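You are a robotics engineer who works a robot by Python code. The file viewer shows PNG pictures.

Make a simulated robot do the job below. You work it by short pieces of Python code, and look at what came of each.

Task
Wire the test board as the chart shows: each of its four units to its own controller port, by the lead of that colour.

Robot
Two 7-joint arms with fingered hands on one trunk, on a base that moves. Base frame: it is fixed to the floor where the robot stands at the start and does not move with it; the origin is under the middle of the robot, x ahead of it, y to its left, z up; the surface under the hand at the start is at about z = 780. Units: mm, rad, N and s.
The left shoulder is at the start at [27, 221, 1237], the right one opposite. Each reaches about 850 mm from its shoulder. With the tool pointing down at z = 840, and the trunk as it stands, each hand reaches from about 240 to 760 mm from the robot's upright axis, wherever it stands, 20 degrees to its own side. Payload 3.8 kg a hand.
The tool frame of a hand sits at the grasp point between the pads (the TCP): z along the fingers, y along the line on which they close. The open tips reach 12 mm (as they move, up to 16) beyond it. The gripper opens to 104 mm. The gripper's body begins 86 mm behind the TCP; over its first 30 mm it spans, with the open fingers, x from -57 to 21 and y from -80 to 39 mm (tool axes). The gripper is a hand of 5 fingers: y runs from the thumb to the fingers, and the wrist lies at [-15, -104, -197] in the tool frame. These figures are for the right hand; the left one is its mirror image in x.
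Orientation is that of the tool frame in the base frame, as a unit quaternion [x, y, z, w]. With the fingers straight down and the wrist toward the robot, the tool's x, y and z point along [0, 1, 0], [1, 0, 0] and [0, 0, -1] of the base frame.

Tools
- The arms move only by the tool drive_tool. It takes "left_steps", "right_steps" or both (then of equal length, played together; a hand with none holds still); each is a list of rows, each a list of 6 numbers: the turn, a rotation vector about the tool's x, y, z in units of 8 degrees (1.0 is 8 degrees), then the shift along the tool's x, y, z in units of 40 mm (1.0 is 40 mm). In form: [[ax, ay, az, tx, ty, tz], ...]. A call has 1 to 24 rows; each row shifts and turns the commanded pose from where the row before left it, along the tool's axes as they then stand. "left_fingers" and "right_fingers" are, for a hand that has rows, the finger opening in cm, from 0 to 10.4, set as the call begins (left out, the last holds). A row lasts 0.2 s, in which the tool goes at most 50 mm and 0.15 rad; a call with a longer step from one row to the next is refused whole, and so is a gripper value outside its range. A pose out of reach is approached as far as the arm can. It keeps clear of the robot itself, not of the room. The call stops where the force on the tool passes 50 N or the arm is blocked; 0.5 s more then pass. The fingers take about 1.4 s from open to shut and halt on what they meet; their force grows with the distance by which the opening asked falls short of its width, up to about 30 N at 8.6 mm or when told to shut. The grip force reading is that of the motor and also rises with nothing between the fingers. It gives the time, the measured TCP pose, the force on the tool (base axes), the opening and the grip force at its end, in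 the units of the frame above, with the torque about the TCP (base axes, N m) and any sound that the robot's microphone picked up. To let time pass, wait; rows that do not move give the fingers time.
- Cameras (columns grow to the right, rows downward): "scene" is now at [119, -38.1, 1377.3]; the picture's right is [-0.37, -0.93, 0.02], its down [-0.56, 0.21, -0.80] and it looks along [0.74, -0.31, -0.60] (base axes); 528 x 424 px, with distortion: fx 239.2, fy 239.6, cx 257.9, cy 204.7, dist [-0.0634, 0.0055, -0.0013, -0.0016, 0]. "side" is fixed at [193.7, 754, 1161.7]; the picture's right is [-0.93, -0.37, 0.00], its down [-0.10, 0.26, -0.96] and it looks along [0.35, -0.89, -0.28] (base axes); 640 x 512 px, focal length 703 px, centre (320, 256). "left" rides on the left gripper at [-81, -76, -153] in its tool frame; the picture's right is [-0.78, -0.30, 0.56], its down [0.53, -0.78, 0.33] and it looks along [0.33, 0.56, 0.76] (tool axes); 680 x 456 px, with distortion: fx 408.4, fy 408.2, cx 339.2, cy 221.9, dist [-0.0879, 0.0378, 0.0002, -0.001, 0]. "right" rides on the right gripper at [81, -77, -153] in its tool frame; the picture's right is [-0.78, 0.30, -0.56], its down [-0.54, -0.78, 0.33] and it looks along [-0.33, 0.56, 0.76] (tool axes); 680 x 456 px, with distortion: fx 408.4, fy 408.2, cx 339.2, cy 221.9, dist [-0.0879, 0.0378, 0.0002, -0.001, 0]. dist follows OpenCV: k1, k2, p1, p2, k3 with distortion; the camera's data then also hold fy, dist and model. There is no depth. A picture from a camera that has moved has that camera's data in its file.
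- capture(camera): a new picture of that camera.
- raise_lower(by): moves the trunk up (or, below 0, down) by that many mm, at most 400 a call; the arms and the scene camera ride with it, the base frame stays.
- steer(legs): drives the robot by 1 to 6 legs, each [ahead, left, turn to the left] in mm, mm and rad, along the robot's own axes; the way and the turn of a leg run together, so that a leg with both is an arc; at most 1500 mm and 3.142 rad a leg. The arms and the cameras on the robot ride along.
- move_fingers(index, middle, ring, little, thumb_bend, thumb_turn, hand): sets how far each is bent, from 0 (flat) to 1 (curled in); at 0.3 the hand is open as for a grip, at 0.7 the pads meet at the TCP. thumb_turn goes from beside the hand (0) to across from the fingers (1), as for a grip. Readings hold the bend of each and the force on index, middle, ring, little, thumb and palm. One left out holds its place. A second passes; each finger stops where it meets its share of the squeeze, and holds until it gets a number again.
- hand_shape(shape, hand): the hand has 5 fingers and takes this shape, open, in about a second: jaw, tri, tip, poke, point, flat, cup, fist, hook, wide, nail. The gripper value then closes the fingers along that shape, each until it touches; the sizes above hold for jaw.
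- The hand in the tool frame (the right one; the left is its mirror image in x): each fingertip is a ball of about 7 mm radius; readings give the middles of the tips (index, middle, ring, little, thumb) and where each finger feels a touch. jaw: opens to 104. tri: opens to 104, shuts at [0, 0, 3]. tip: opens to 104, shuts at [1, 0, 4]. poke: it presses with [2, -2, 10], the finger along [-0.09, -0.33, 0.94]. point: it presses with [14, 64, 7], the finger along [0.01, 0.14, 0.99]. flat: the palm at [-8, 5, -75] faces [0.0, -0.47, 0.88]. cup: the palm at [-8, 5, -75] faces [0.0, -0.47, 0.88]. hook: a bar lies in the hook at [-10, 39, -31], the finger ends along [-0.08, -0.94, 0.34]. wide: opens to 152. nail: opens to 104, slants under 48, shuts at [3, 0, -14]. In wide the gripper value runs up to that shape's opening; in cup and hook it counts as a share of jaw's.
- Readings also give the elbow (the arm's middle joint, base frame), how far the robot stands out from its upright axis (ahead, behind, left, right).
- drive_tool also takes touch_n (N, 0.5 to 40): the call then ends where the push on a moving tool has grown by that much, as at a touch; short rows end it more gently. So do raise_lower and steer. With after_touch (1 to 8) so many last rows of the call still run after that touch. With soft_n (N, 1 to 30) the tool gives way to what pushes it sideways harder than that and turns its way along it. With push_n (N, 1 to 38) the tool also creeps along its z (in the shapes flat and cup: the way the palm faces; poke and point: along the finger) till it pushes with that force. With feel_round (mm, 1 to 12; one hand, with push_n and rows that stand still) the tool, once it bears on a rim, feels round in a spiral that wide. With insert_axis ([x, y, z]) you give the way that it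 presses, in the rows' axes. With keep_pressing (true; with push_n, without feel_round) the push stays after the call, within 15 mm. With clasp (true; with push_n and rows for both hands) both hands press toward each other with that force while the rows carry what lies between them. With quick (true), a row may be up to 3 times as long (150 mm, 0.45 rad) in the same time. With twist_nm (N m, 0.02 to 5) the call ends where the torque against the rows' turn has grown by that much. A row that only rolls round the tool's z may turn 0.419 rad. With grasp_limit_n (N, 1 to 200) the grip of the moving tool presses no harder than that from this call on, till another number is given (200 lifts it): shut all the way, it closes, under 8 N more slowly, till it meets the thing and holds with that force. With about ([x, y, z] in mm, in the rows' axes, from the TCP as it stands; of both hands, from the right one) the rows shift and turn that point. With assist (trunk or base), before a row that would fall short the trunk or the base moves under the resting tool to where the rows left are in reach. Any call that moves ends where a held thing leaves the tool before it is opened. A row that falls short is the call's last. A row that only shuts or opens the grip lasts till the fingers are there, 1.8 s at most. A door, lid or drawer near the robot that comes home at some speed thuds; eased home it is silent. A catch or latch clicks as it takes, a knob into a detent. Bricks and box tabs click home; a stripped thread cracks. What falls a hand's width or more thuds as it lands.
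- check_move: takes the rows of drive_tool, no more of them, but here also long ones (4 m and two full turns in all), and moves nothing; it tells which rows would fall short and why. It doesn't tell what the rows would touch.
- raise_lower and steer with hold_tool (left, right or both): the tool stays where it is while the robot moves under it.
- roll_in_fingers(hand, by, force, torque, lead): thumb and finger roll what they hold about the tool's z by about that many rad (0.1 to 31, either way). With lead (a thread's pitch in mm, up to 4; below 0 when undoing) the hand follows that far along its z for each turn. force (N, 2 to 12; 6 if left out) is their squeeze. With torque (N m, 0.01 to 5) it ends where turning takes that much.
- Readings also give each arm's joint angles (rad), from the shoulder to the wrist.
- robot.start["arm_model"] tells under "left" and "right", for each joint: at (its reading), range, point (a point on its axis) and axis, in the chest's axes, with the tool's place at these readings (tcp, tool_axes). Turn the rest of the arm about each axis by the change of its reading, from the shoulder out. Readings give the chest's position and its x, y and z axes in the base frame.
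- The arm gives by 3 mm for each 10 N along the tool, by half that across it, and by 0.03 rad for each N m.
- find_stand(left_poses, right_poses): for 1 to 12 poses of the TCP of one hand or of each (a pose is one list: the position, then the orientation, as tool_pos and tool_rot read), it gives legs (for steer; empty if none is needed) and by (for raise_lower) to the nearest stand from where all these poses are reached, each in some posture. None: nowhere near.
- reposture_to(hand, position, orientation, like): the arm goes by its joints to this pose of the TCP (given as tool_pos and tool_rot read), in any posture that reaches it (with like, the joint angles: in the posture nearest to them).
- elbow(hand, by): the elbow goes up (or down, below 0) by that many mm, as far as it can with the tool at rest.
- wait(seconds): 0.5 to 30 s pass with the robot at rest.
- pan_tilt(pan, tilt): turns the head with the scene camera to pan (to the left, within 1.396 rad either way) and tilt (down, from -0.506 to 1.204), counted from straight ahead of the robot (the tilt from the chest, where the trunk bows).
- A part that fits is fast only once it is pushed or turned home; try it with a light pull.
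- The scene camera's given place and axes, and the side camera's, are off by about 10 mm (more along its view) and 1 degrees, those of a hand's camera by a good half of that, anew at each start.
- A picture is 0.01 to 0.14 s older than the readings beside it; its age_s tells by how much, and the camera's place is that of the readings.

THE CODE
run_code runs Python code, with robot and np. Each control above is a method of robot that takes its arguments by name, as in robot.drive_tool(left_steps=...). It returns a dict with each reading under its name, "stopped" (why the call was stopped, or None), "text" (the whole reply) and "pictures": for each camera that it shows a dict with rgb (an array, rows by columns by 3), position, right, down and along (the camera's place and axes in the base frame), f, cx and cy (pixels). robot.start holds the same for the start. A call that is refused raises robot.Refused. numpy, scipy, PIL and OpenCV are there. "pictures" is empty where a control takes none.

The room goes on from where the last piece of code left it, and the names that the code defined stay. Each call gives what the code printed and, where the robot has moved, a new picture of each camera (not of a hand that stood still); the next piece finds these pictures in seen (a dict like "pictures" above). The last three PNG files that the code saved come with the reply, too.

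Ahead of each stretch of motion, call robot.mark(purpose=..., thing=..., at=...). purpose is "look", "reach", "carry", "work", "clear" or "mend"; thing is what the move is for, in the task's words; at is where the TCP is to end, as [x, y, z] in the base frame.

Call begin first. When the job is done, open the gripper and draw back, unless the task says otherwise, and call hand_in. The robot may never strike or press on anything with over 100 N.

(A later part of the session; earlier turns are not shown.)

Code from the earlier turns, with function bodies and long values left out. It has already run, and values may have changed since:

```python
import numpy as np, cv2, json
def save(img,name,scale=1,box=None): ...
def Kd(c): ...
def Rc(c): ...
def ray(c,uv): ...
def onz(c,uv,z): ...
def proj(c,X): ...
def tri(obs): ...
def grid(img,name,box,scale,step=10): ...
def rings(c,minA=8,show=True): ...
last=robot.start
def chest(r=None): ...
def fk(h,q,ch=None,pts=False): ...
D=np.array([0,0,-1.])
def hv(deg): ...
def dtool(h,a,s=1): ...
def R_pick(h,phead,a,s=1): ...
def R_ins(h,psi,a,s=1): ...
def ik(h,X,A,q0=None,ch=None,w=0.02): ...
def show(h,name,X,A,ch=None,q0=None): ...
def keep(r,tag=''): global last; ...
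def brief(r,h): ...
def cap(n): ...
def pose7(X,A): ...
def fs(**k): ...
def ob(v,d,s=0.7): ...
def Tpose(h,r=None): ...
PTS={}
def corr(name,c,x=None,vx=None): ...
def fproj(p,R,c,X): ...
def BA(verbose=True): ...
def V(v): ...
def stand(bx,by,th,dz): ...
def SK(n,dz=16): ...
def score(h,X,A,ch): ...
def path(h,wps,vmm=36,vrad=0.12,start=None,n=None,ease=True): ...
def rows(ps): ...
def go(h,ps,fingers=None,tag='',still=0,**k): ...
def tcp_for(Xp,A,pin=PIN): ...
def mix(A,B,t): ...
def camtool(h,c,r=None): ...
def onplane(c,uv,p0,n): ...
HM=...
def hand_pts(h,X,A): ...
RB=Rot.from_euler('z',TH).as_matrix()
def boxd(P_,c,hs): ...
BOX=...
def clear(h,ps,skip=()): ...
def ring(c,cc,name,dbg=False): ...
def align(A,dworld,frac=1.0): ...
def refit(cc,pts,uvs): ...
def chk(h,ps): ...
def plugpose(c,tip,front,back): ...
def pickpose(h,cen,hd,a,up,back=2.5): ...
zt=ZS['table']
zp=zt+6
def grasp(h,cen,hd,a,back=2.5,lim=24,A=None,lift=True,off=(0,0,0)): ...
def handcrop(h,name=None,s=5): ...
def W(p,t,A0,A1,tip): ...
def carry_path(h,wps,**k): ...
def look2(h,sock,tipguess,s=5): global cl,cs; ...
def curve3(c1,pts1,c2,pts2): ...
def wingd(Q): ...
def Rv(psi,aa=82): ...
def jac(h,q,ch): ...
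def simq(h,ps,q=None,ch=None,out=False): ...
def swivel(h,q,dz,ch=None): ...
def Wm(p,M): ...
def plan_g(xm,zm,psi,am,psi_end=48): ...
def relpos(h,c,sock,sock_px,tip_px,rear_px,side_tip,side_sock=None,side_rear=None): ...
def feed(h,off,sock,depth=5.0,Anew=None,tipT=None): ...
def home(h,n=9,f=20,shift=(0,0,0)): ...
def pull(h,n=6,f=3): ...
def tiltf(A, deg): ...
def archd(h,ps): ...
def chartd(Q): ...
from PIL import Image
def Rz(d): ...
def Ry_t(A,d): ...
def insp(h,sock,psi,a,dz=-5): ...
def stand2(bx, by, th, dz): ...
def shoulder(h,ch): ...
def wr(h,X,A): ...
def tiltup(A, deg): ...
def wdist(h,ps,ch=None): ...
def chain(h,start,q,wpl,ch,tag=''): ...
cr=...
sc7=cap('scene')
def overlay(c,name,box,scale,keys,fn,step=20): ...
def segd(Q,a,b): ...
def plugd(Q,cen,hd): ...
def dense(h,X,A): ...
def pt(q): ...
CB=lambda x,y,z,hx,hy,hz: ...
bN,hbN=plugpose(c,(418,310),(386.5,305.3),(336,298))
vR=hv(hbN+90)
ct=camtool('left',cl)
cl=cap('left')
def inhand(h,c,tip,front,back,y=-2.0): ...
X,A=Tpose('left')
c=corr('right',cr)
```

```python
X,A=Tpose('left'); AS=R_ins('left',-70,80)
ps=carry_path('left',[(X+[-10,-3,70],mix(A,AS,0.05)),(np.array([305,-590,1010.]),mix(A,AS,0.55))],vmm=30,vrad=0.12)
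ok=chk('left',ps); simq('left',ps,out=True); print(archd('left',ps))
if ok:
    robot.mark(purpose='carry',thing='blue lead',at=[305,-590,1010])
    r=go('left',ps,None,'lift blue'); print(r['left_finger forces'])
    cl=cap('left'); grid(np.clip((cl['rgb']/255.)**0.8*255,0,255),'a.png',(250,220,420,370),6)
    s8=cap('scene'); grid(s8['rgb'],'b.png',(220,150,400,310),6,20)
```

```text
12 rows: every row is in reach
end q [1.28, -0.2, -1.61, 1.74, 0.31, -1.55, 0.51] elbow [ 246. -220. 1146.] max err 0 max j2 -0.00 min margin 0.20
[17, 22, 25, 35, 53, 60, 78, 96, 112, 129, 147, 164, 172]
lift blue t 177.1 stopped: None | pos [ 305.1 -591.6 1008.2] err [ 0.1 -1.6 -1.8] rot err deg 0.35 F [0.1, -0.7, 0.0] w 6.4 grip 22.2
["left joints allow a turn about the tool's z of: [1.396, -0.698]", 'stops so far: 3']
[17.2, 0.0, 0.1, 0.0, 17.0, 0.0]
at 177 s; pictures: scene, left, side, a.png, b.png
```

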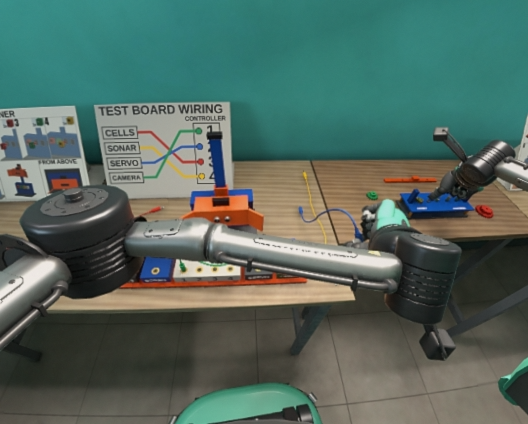

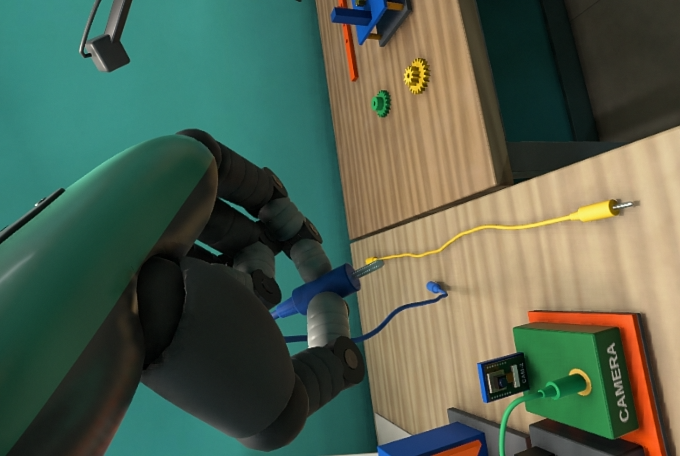

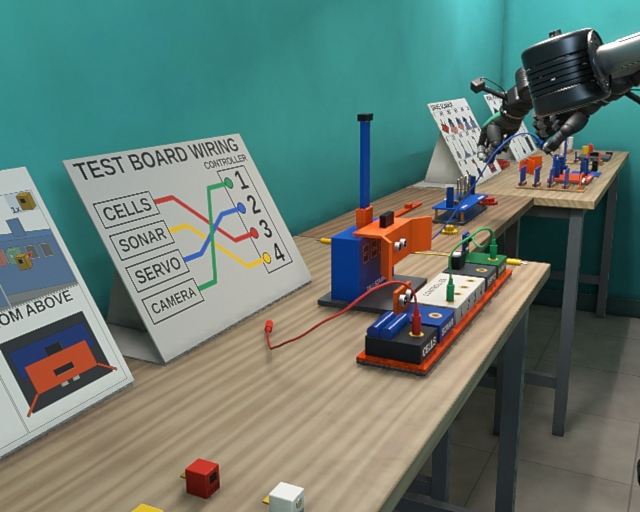

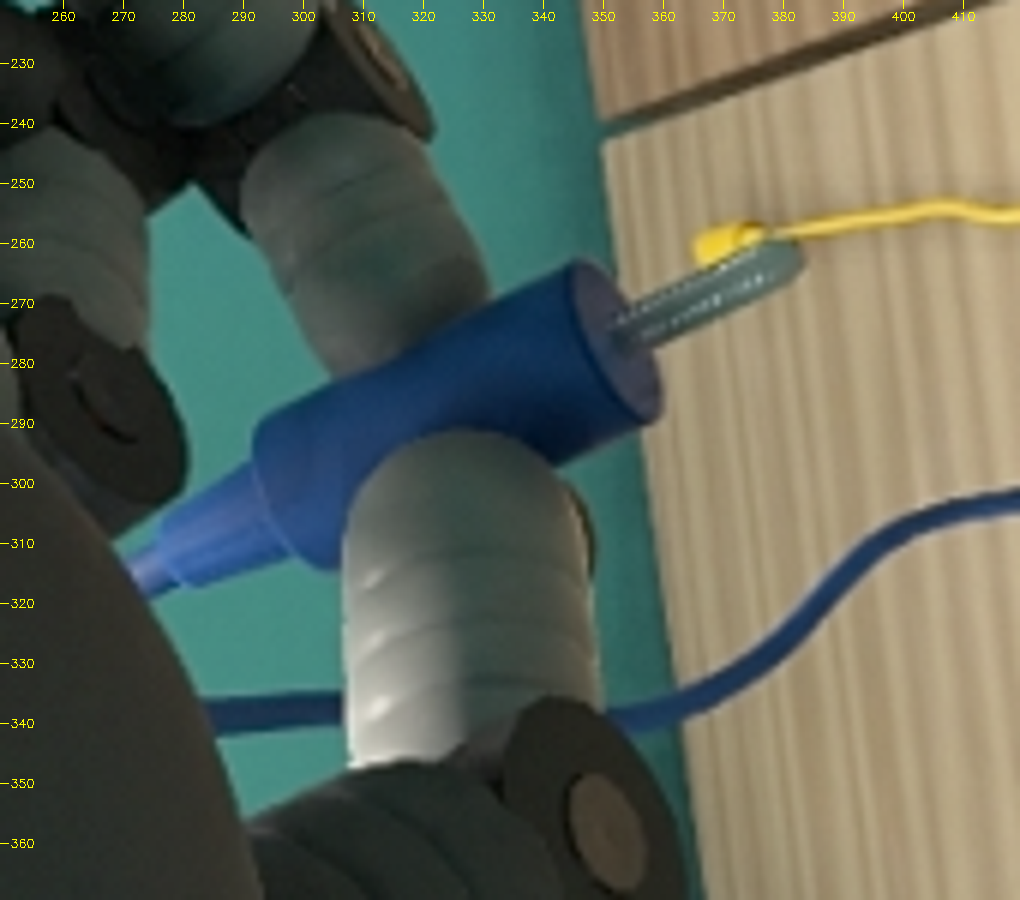

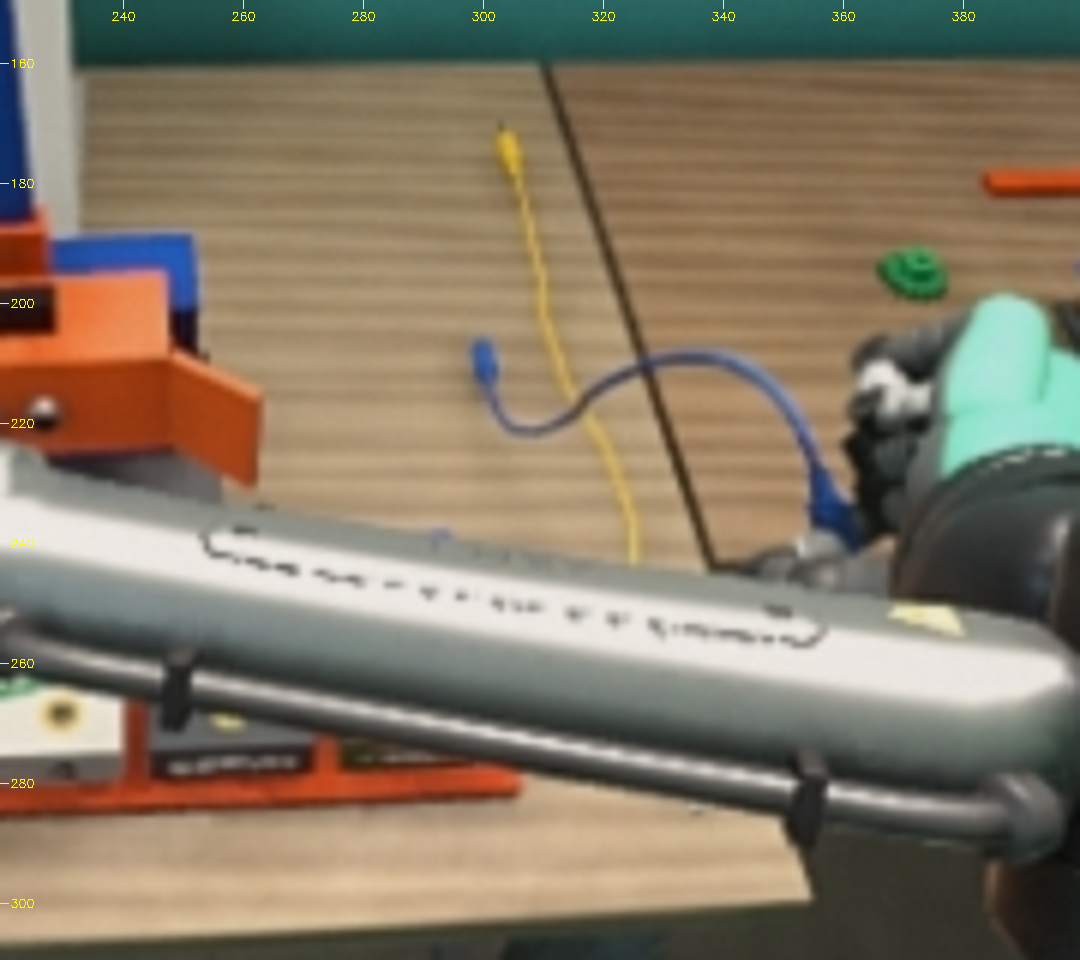

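```python
S8=corr('scene',s8); c=corr('left',cl)
print('far blue',onz(S8,(300,209.5),zp+2),tri([(S8,(300,209.5)),(c,(433,286.5))]))
print('yellow cord',[onz(S8,p,zt+1.5).round(0).tolist() for p in ((310,200),(313,211),(319,221),(324,233))])
inhand('left',cl,(383,262),(351.5,276),(297,301))
ct=camtool('left',cl)
# fit plug axis from three points of known spacing with the pinch point on the axis
from scipy.optimize import least_squares
def fitplug(h,c,tip,front,back,r=None):
    r=r or last; ct=camtool(h,c,r); ft=np.array(r[h+'_fingertips'],float); mid=(ft[0]+ft[4])/2
    sg=1 if h=='right' else -1
    def model(x):
        a,s=np.radians(x[3:5]); d=np.array([sg*np.sin(a)*np.cos(s),np.sin(s),np.cos(a)*np.cos(s)]); t=x[:3]; return t,d
    def f(x):
        t,d=model(x); P_=np.array([t,t-14.5*d,t-40.5*d]); u=np.array([proj(ct,p)[0] for p in P_])
        pp=t+d*((mid-t)@d)
        return np.r_[(u-np.array([tip,front,back])).ravel(),(pp[1]-mid[1])*2,(pp[2]-mid[2]-2.0)*0.3]
    s=least_squares(f,[sg*28,-2,0,70,0]); t,d=model(s.x)
    print('tip',t.round(1),'a %.1f skew %.1f'%tuple(s.x[3:5]),'res',s.fun.round(1)); return t,d
tB,dB=fitplug('left',cl,(383,262),(351.5,276),(297,301))
```

```text
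far blue [ 576.3 -595.8  788.5] (array([ 574.9, -596.1,  791.5]), [1.5, 1.5])
yellow cord [[620.0, -644.0, 782.0], [570.0, -639.0, 782.0], [527.0, -646.0, 782.0], [479.0, -646.0, 782.0]]
in tool [[-28.5, -2.0, -7.0], [-15.7, -2.0, -11.2], [7.4, -2.0, -17.8]] len 37.5 a 73.4
tip [-30.4  -4.4 -11.7] a 86.5 skew -6.3 res [ 0.5 -0.4 -0.7  0.6  0.2 -0.1  0.1  0. ]
at 177 s; pictures: none, as the robot has not moved
```

```python
def A_for(h,psi,d):
    y=np.array([0,1.,0]); y=y-d*(y@d); y/=np.linalg.norm(y)
    T=np.array([d,y,np.cross(d,y)]).T; W=np.array([D,hv(psi),np.cross(D,hv(psi))]).T
    return W@T.T
def dvec(h,a,s):
    a,s=np.radians([a,s]); return np.array([(1 if h=='right' else -1)*np.sin(a)*np.cos(s),np.sin(s),np.cos(a)*np.cos(s)])
X,A=Tpose('left'); tB=np.array([-30,-4,-10.5])
BOX['servobox']=(PTS['servo']+RB@np.array([17,0,-15]),np.array([37,33,15.]))
AS=A_for('left',-72,dvec('left',84,-4))
Xh=tcp_for(PTS['servo']+[0,0,12],AS,tB)
ps=path('left',[(Xh+[-32,-45,100],mix(A,AS,0.75)),(Xh+[-8,-3,35],AS),(Xh,AS)],vmm=30,vrad=0.11)
ok=chk('left',ps+[(Xh+[0,0,-27],AS)]); simq('left',ps,out=True); clear('left',ps); print(archd('left',ps)); clear('left',[(Xh+[0,0,-26.5],AS)])
if ok:
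    robot.mark(purpose='carry',thing='blue lead to SERVO',at=Xh.round(0).tolist())
    r=go('left',ps,None,'carry blue'); print(r['left_finger forces'])
    X,A=Tpose('left'); look2('left','servo',X+A@tB)
```

```text
12 rows: every row is in reach
end q [1.24, -0.02, -2.37, 1.61, -0.46, -1.61, 0.82] elbow [ 246. -157. 1111.] max err 0 max j2 0.03 min margin 0.20
{'servo': (22, 11, 0), 'grCam': (10, 11, 2)}
[171, 162, 146, 130, 114, 97, 81, 62, 39, 14, 8, 10]
{'board': (2, 0, 5), 'servo': (19, 0, 0), 'grCam': (9, 0, 2), 'servobox': (3, 0, 5)}
carry blue t 179.8 stopped: None | pos [ 386.1 -426.9  860.4] err [-0.1  0.9  0.3] rot err deg 0.19 F [0.1, 0.2, -0.5] w 6.4 grip 22.3
["left joints allow a turn about the tool's z of: [2.269, -1.222]", 'stops so far: 3']
[17.4, 0.0, 0.0, 0.0, 17.4, 0.1]
hand px: tip guess [385.6 264.9] socket [414.3 248.9] | side px: tip [481.3 263. ] socket [480.9 269.7]
at 180 s; pictures: scene, left, side, a.png, b.png
```

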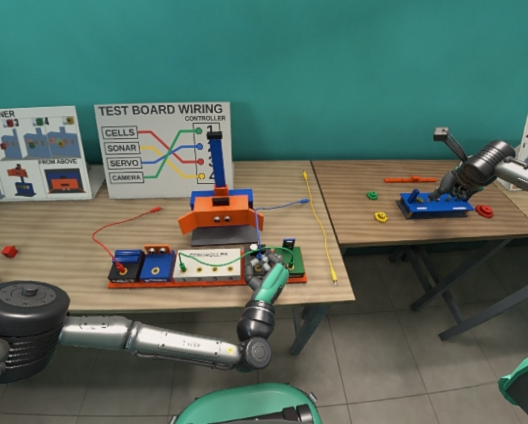

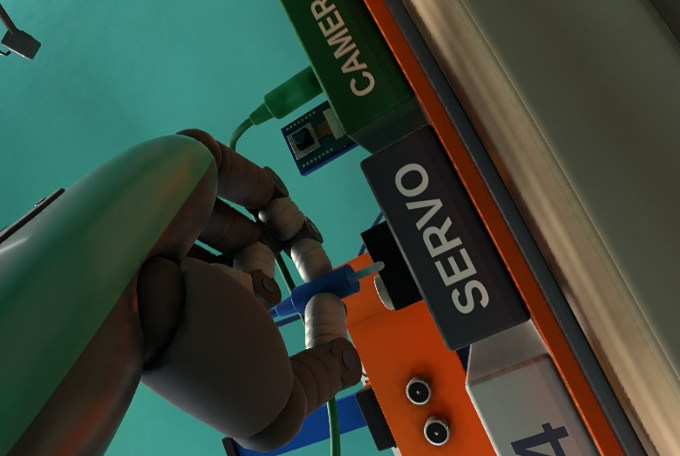

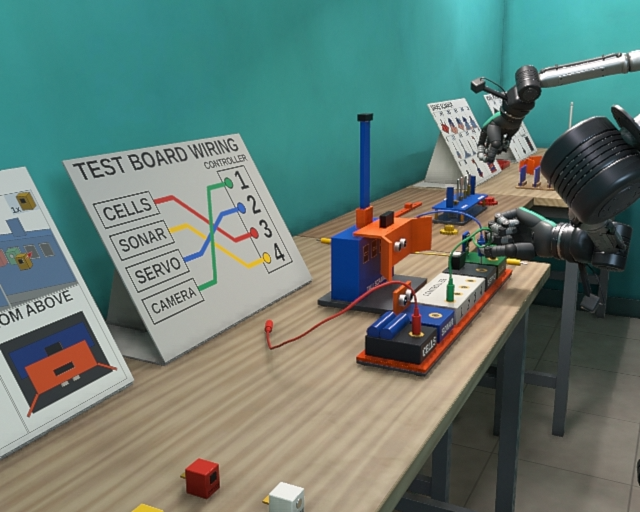

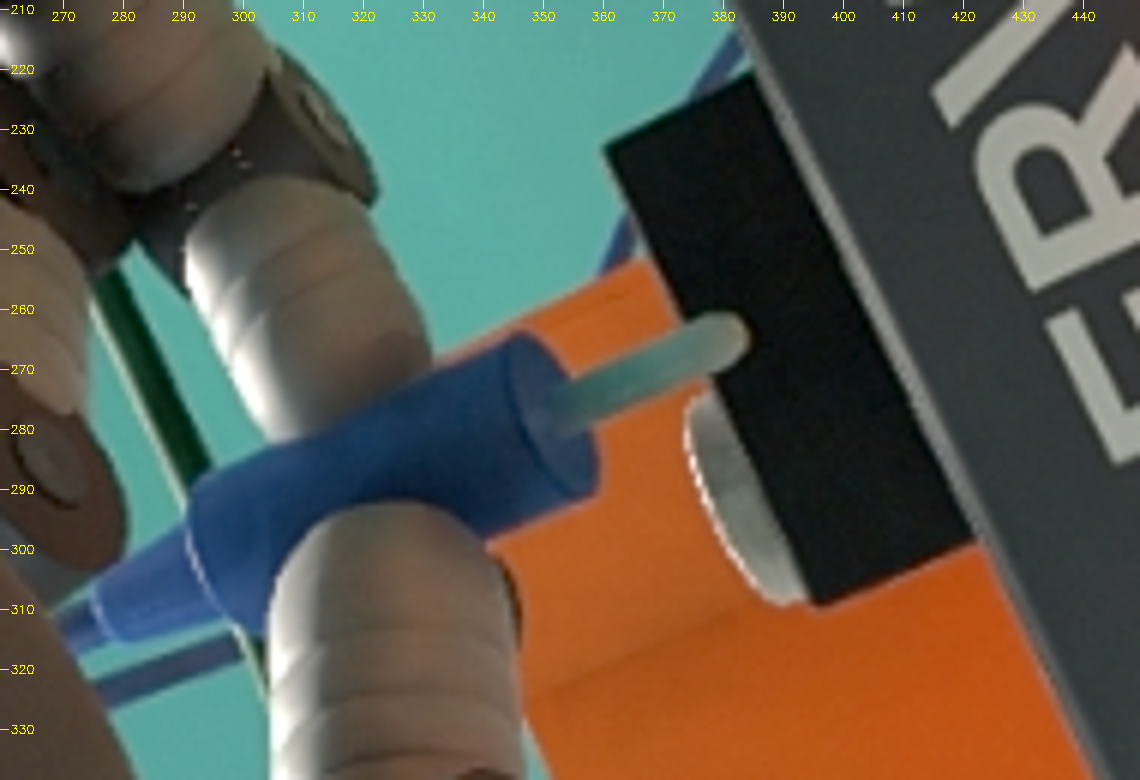

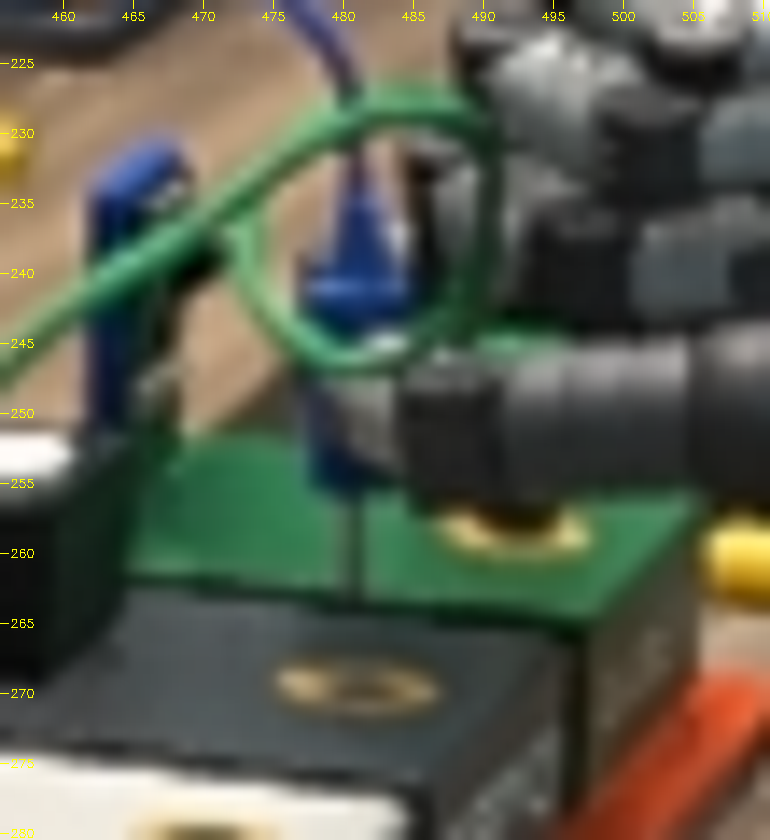

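```python
im=np.clip((cl['rgb']/255.)**0.6*255,0,255)
a1=grid(im,None,(340,135,400,195),9); a2=grid(im,None,(430,320,490,380),9)
Image.fromarray(np.hstack([a1,a2])).save('a.png')
s9=cap('scene'); grid(s9['rgb'],'b.png',(235,190,325,290),11)
a3=overlay(sc7,'scene',(235,240,315,290),16,['servo','camera','camFR'],'c.png',10)
```

```text
at 184 s; pictures: a.png, b.png, c.png
```

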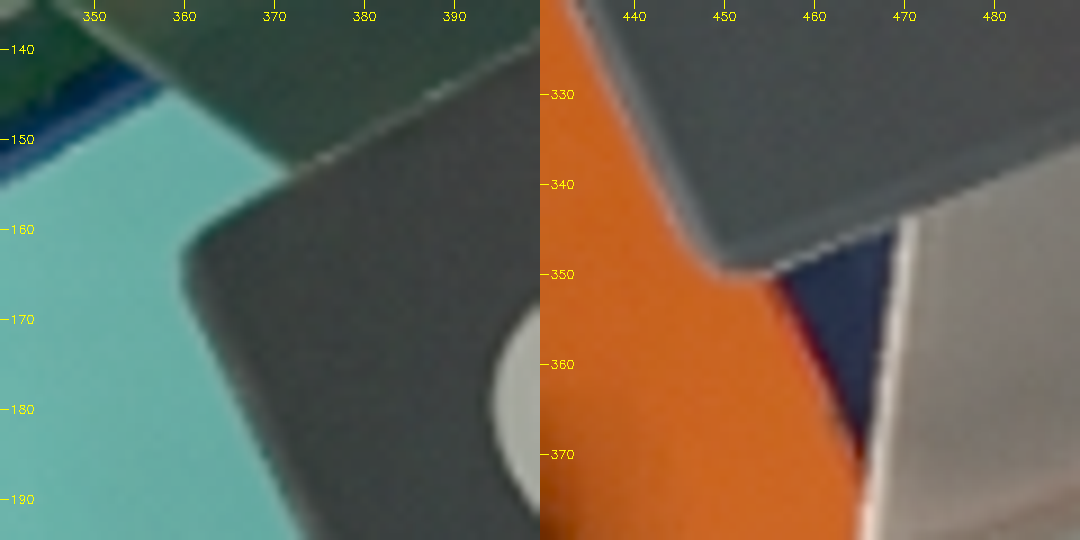

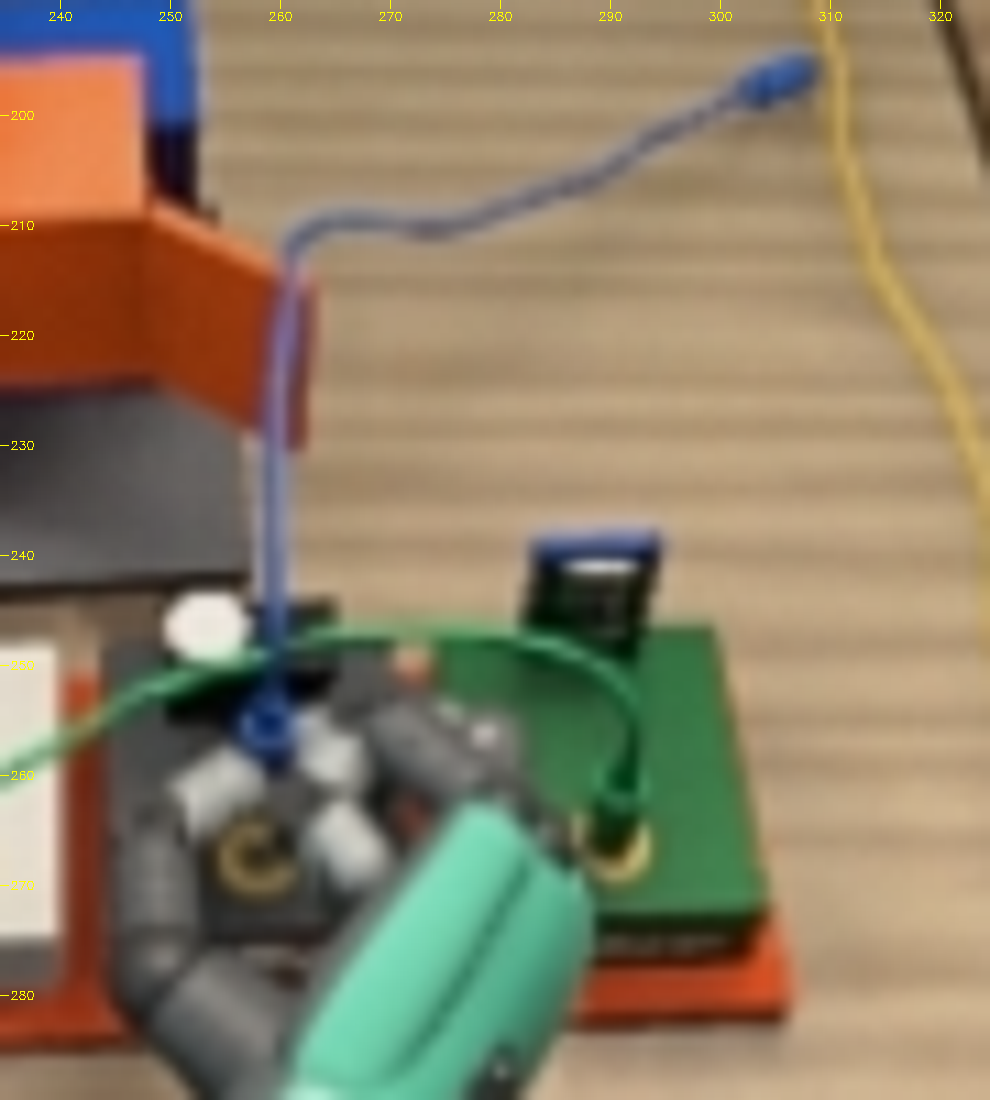

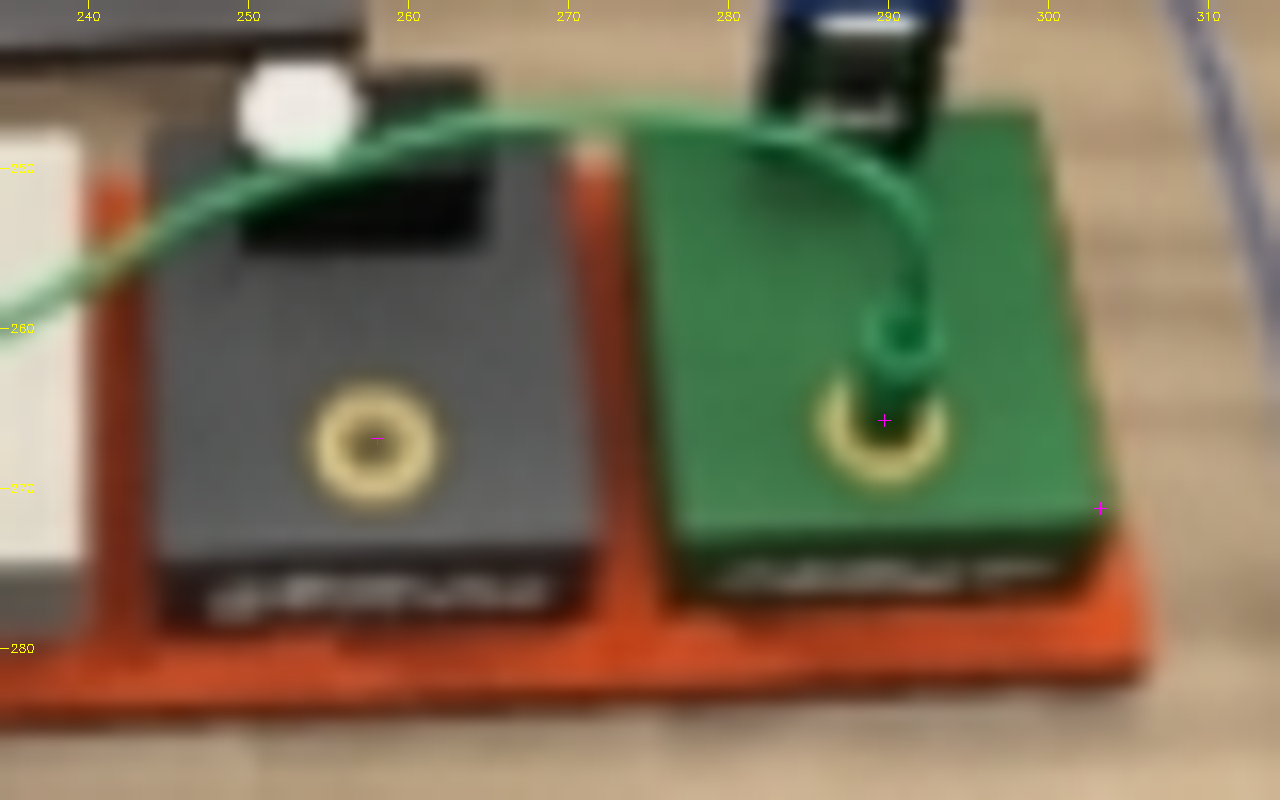

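```python
S7=corr('scene',sc7); 
for p in ((257.9,267.4),(244.3,274.6),(272.2,273.4)): print('scene->board',((onz(S7,p,819.3)-onz(S7,(257.9,267.4),819.3))@RB).round(1))
c=corr('left',cl)
CR=PTS['servo']+RB@np.array([-18,-34,0.]); CL=PTS['servo']+RB@np.array([-18,34,0.])
print(proj(c,CR),proj(c,CL))
def shiftcam(c,pairs):
    def f(x):
        d=dict(c); d['position']=c['position']+x
        return np.r_[np.concatenate([proj(d,P_)[0]-np.array(u) for P_,u in pairs]),0.3*x]
    s=least_squares(f,np.zeros(3)); d=dict(c); d['position']=c['position']+s.x; print('shift',s.x.round(1),'res',s.fun[:-3].round(1)); return d,s.x
d,sh=shiftcam(c,[(CR,(358.8,162.5)),(CL,(448.5,351.6))])
Sd=V('sd0'); ds=proj(Sd,PTS['servo'])[0]-np.array([480.9,269.6])
t,e=tri([(d,(384.3,263.5)),(Sd,np.array([480.7,263.6])+ds)]); X,A=Tpose('left')
print('tip off',t-PTS['servo'],e,'in tool',A.T@(t-X-sh))
rr,e=tri([(d,(296.5,302)),(Sd,np.array([481,241.3])+ds)]); print('rear off',rr-PTS['servo'],e,'axis',((t-rr)/np.linalg.norm(t-rr)).round(3).tolist())
S9=corr('scene',s9); dsc=proj(S9,PTS['servo'])[0]-np.array([257.9,267.4]); print('scene rear',onz(S9,np.array([259,255.3])+dsc,rr[2])-PTS['servo'])
```

```text
scene->board [0. 0. 0.]
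scene->board [-18.3  34.    0. ]
scene->board [-17.7 -34.3   0. ]
[[361.7 159.7]] [[451.4 348.3]]
shift [ 0.4 -0.6 -1.2] res [ 0. -0. -0. -0.]
tip off [ 0.8 -0.3 11.1] [0.4, 0.4] in tool [-30.1  -3.3 -10.2]
rear off [ 2.  -1.2 51. ] [1.1, 1.1] axis [-0.03, 0.022, -0.999]
scene rear [ 3.3 -2.  51. ]
at 184 s; pictures: none, as the robot has not moved
```

```python
off=np.array([1.0,-0.5,11.1])
robot.mark(purpose='work',thing='blue lead into SERVO',at=(X+[-off[0],-off[1],-off[2]-14]).round(0).tolist())
r,dz=feed('left',off,'servo')
tB=np.array([-30.1,-3.3,-10.2])
X,A=Tpose('left'); look2('left','servo',X+A@tB)
```

```text
feed t 185.3 stopped: None | pos [ 384.7 -428.9  843.9] err [-0.4 -2.5 -0.4] rot err deg 0.09 F [0.0, -0.4, 2.8] w 6.1 grip 21.9
["left joints allow a turn about the tool's z of: [2.269, -1.222]", 'stops so far: 3']
tip depth 5.4 [14.9, 0.1, 0.0, 0.0, 14.6, 0.0]
hand px: tip guess [384.1 255.4] socket [376.9 264.3] | side px: tip [481.7 271.9] socket [480.9 269.7]
at 186 s; pictures: scene, left, side, a.png, b.png
```

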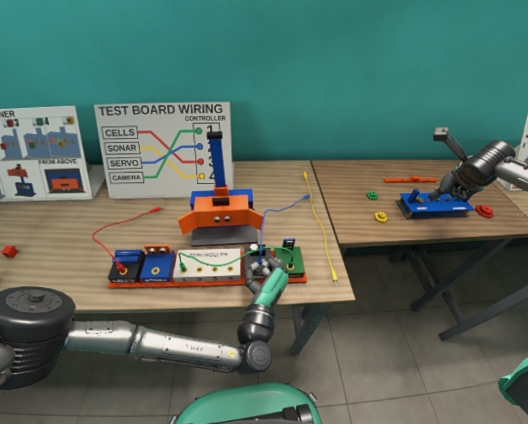

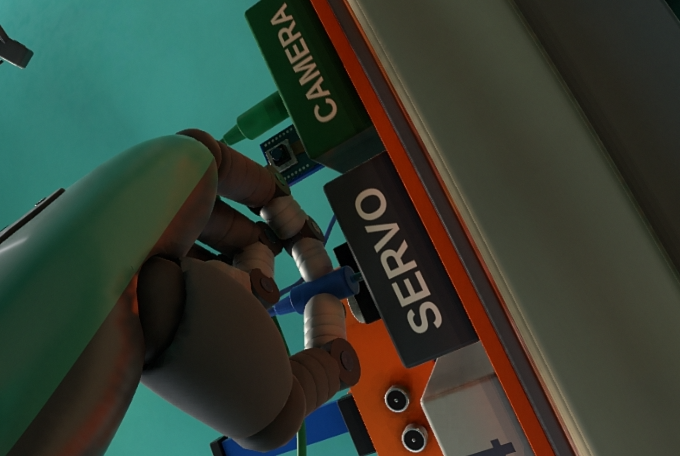

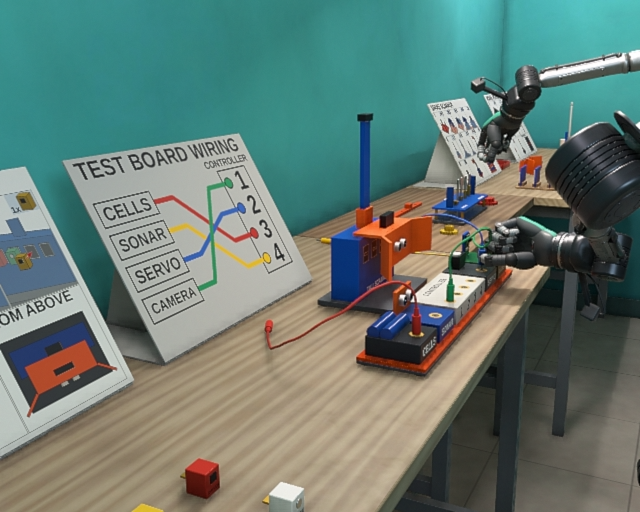

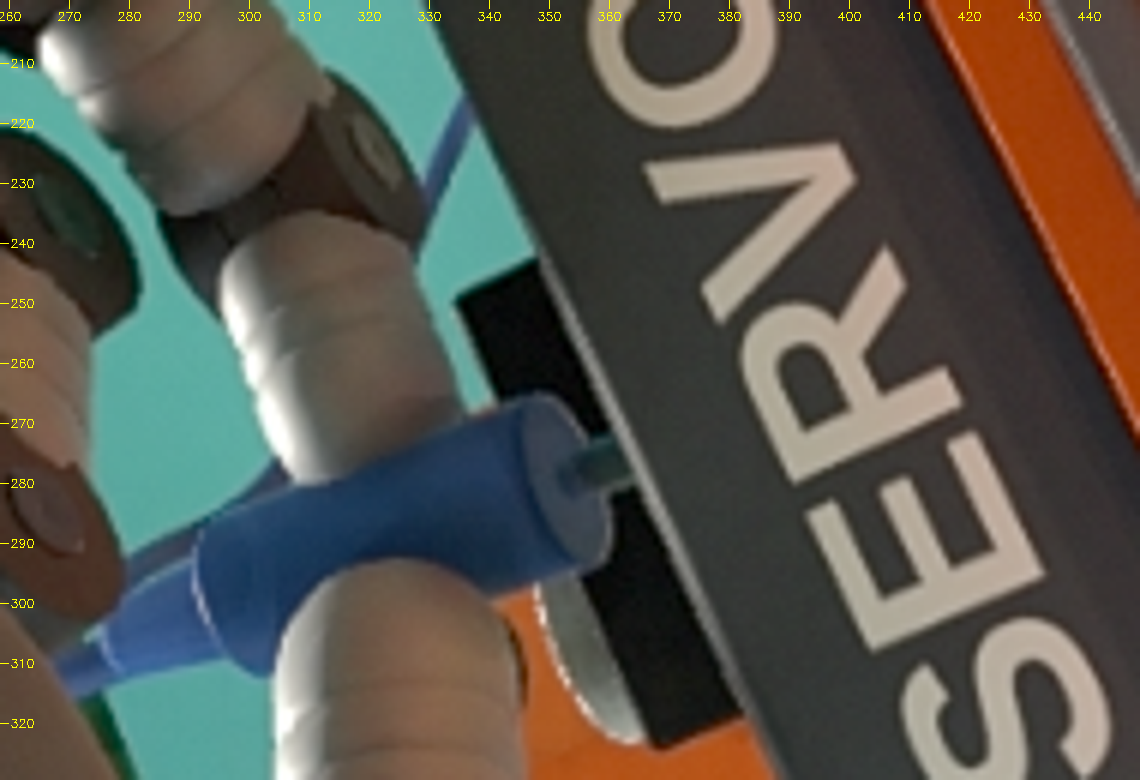

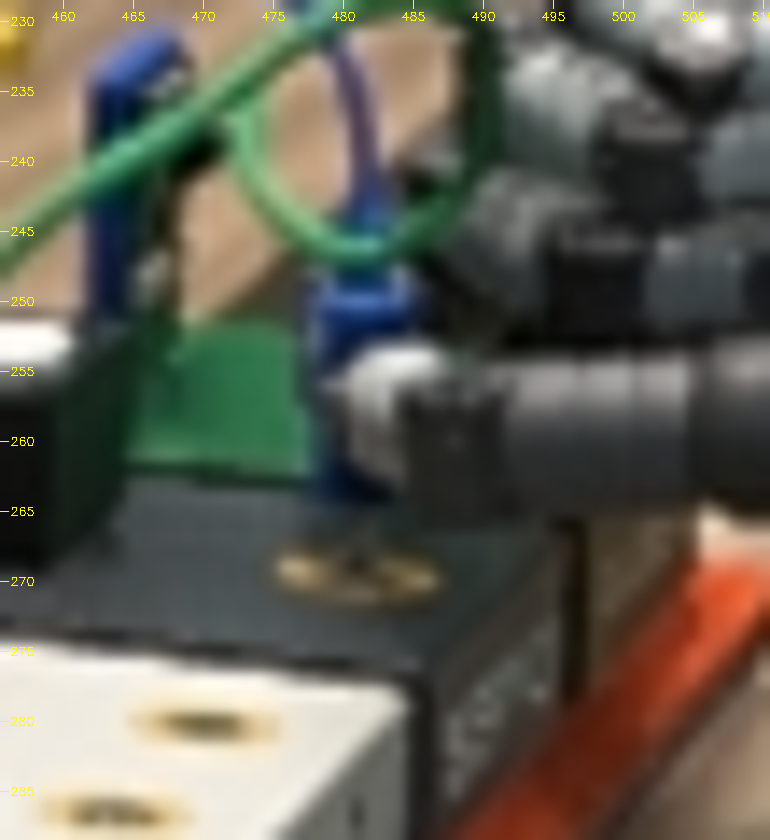

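```python
r=home('left',n=10,f=20,shift=(0.3,1.8,0))
print(r.get('left_touch'))
X,A=Tpose('left'); look2('left','servo',X+A@tB)
if 'snap' in r['text']:
    r=pull('left')
    s9=cap('scene'); grid(s9['rgb'],'c.png',(235,180,335,290),10)
```

```text
home t 188.1 None F [-3.3, 2.5, 14.8] [16.4, 0.1, 0.0, 0.0, 20.0, 0.0] moved [ -0.6   2.8 -12.7] ['heard: snap']
[[-4.3, 4.4, -14.4], None, None, None, [-1.0, -6.1, -15.2]]
hand px: tip guess [382.9 263.3] socket [345.2 278.7] | side px: tip [481.3 279.3] socket [480.9 269.7]
pull t 189.7 None F [-0.5, -0.9, -4.7] [18.4, 0.1, 0.1, 0.0, 18.7, 0.1] moved [0.8 0.2 3.7] []
at 190 s; pictures: scene, left, side, a.png, b.png, c.png
```

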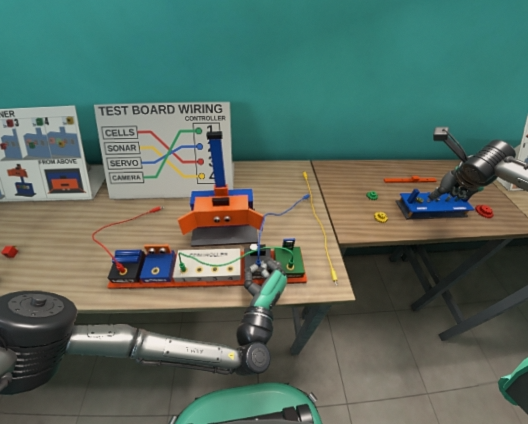

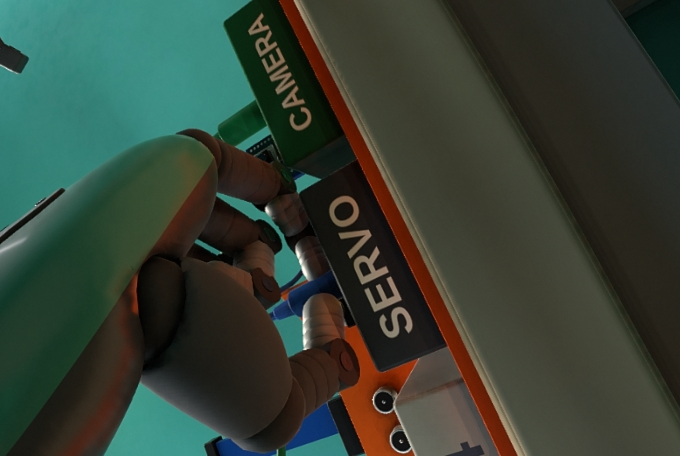

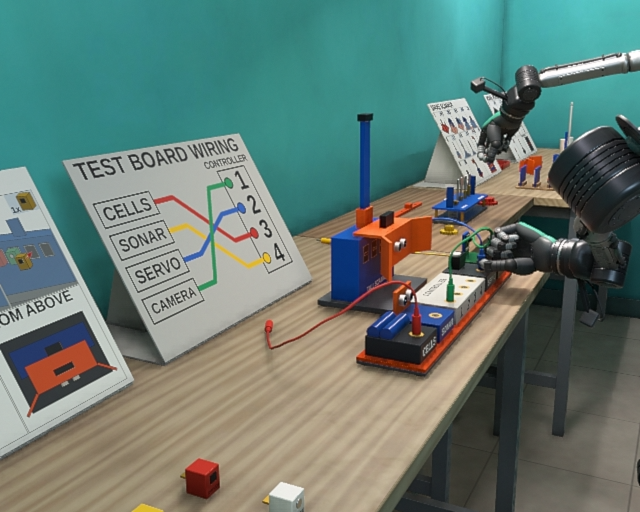

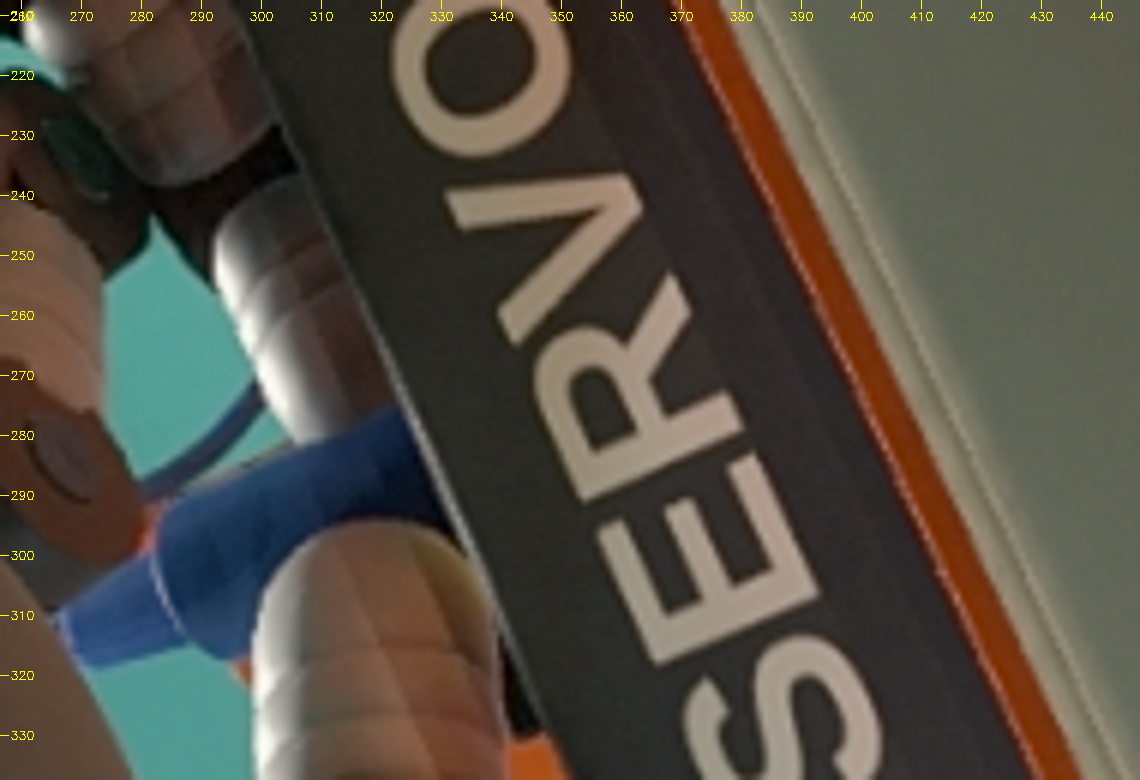

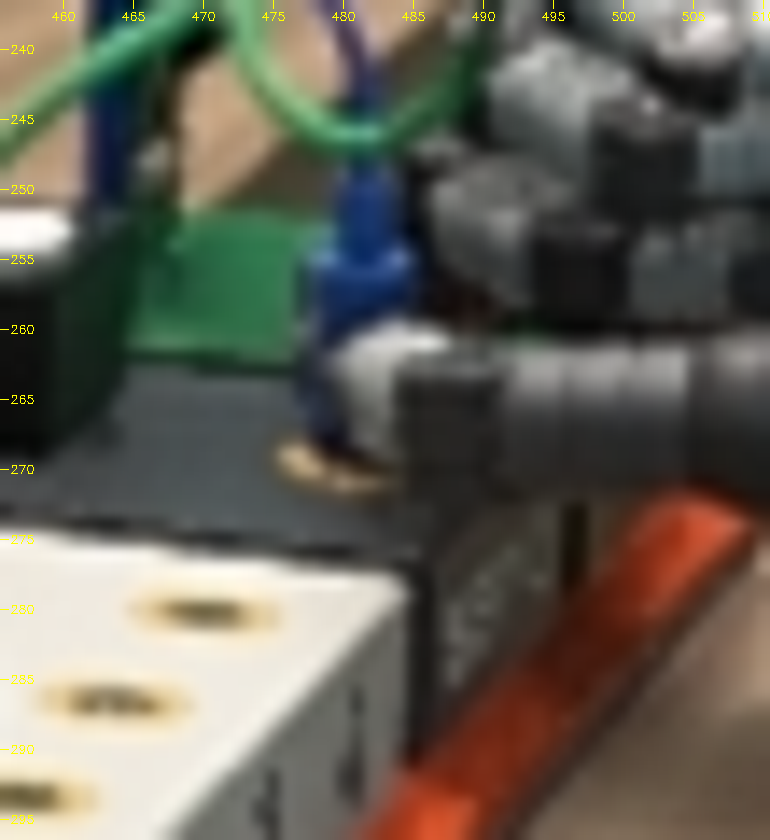

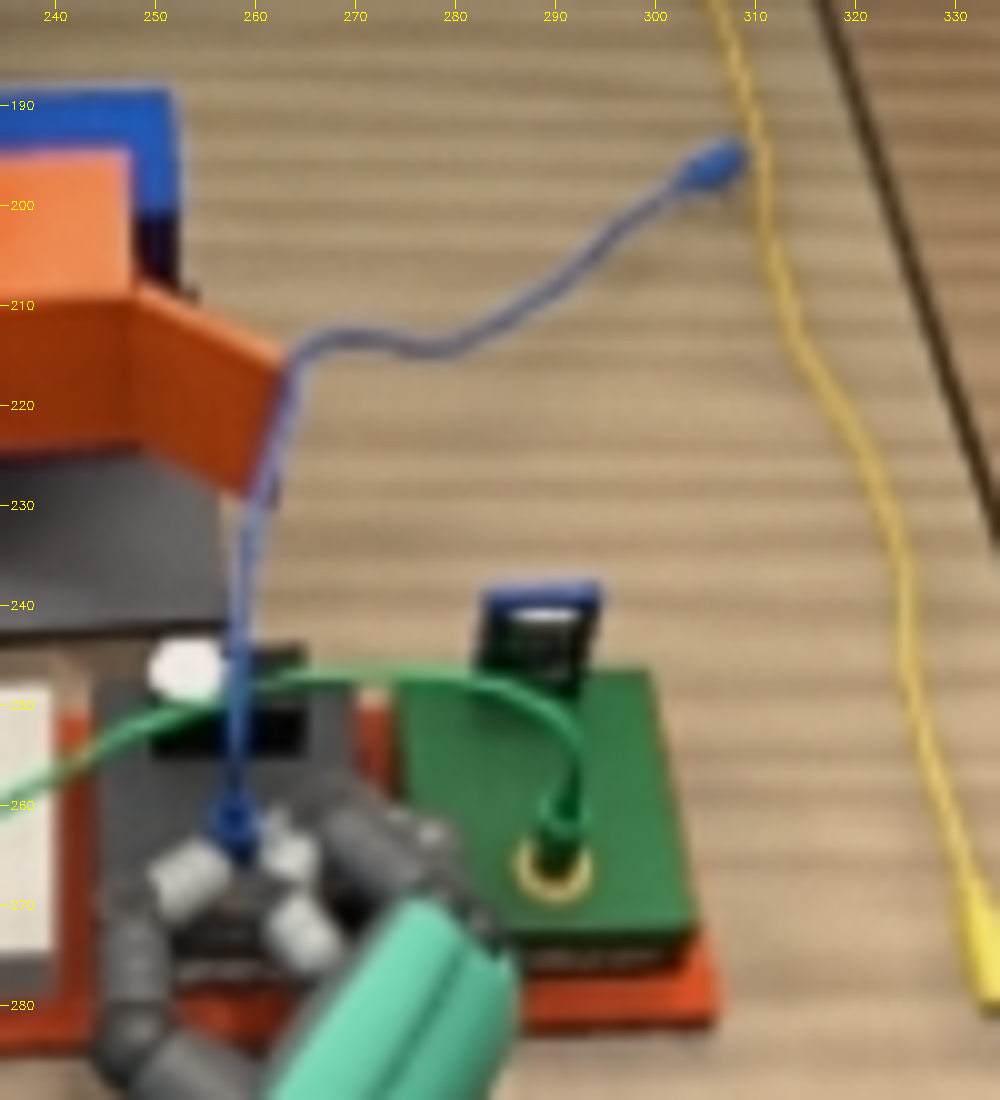

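```python
S9=corr('scene',s9)
grid(s9['rgb'],'a.png',(290,183,320,208),32,5)
for z in (786.5,792):
    f_,b_=onz(S9,(308.2,194.7),786.5),onz(S9,(303,198),z); print(f_,b_,np.linalg.norm(f_-b_),np.degrees(np.arctan2(*(f_-b_)[1::-1])))
bx,by=-43.7,-354
for dz in (0,-120,-170,-220):
  ch=stand2(bx,by,0,dz); out=[]
  for hd_,a_ in ((-50,62),(-35,58),(-25,58),(-25,52)):
    X_,A_=pickpose('right',(640,-625,zp),hd_,a_,2); out.append((round(np.linalg.norm(wr('right',X_,A_)-shoulder('right',ch))),wr('right',X_,A_).round(0).tolist()))
  print(dz,shoulder('right',ch).round(0),out)
cs=cap('side'); grid(cs['rgb'],'b.png',(300,190,520,300),6,20)
```

```text
[ 641.5 -642.9  786.5] [ 628.  -620.5  786.5] 26.156034322376367 -58.87556923995754
[ 641.5 -642.9  786.5] [ 622.7 -618.1  792. ] 31.54644537744886 -52.7613397970771
0 [ -17. -575. 1237.] [(738, [653.0, -480.0, 943.0]), (700, [606.0, -475.0, 936.0]), (676, [581.0, -484.0, 936.0]), (671, [567.0, -477.0, 923.0])]
-120 [  16. -575. 1113.] [(665, [653.0, -480.0, 943.0]), (624, [606.0, -475.0, 936.0]), (598, [581.0, -484.0, 936.0]), (591, [567.0, -477.0, 923.0])]
-170 [  32. -575. 1061.] [(639, [653.0, -480.0, 943.0]), (596, [606.0, -475.0, 936.0]), (570, [581.0, -484.0, 936.0]), (561, [567.0, -477.0, 923.0])]
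-220 [  42. -575. 1009.] [(622, [653.0, -480.0, 943.0]), (578, [606.0, -475.0, 936.0]), (552, [581.0, -484.0, 936.0]), (542, [567.0, -477.0, 923.0])]
at 190 s; pictures: a.png, b.png
```

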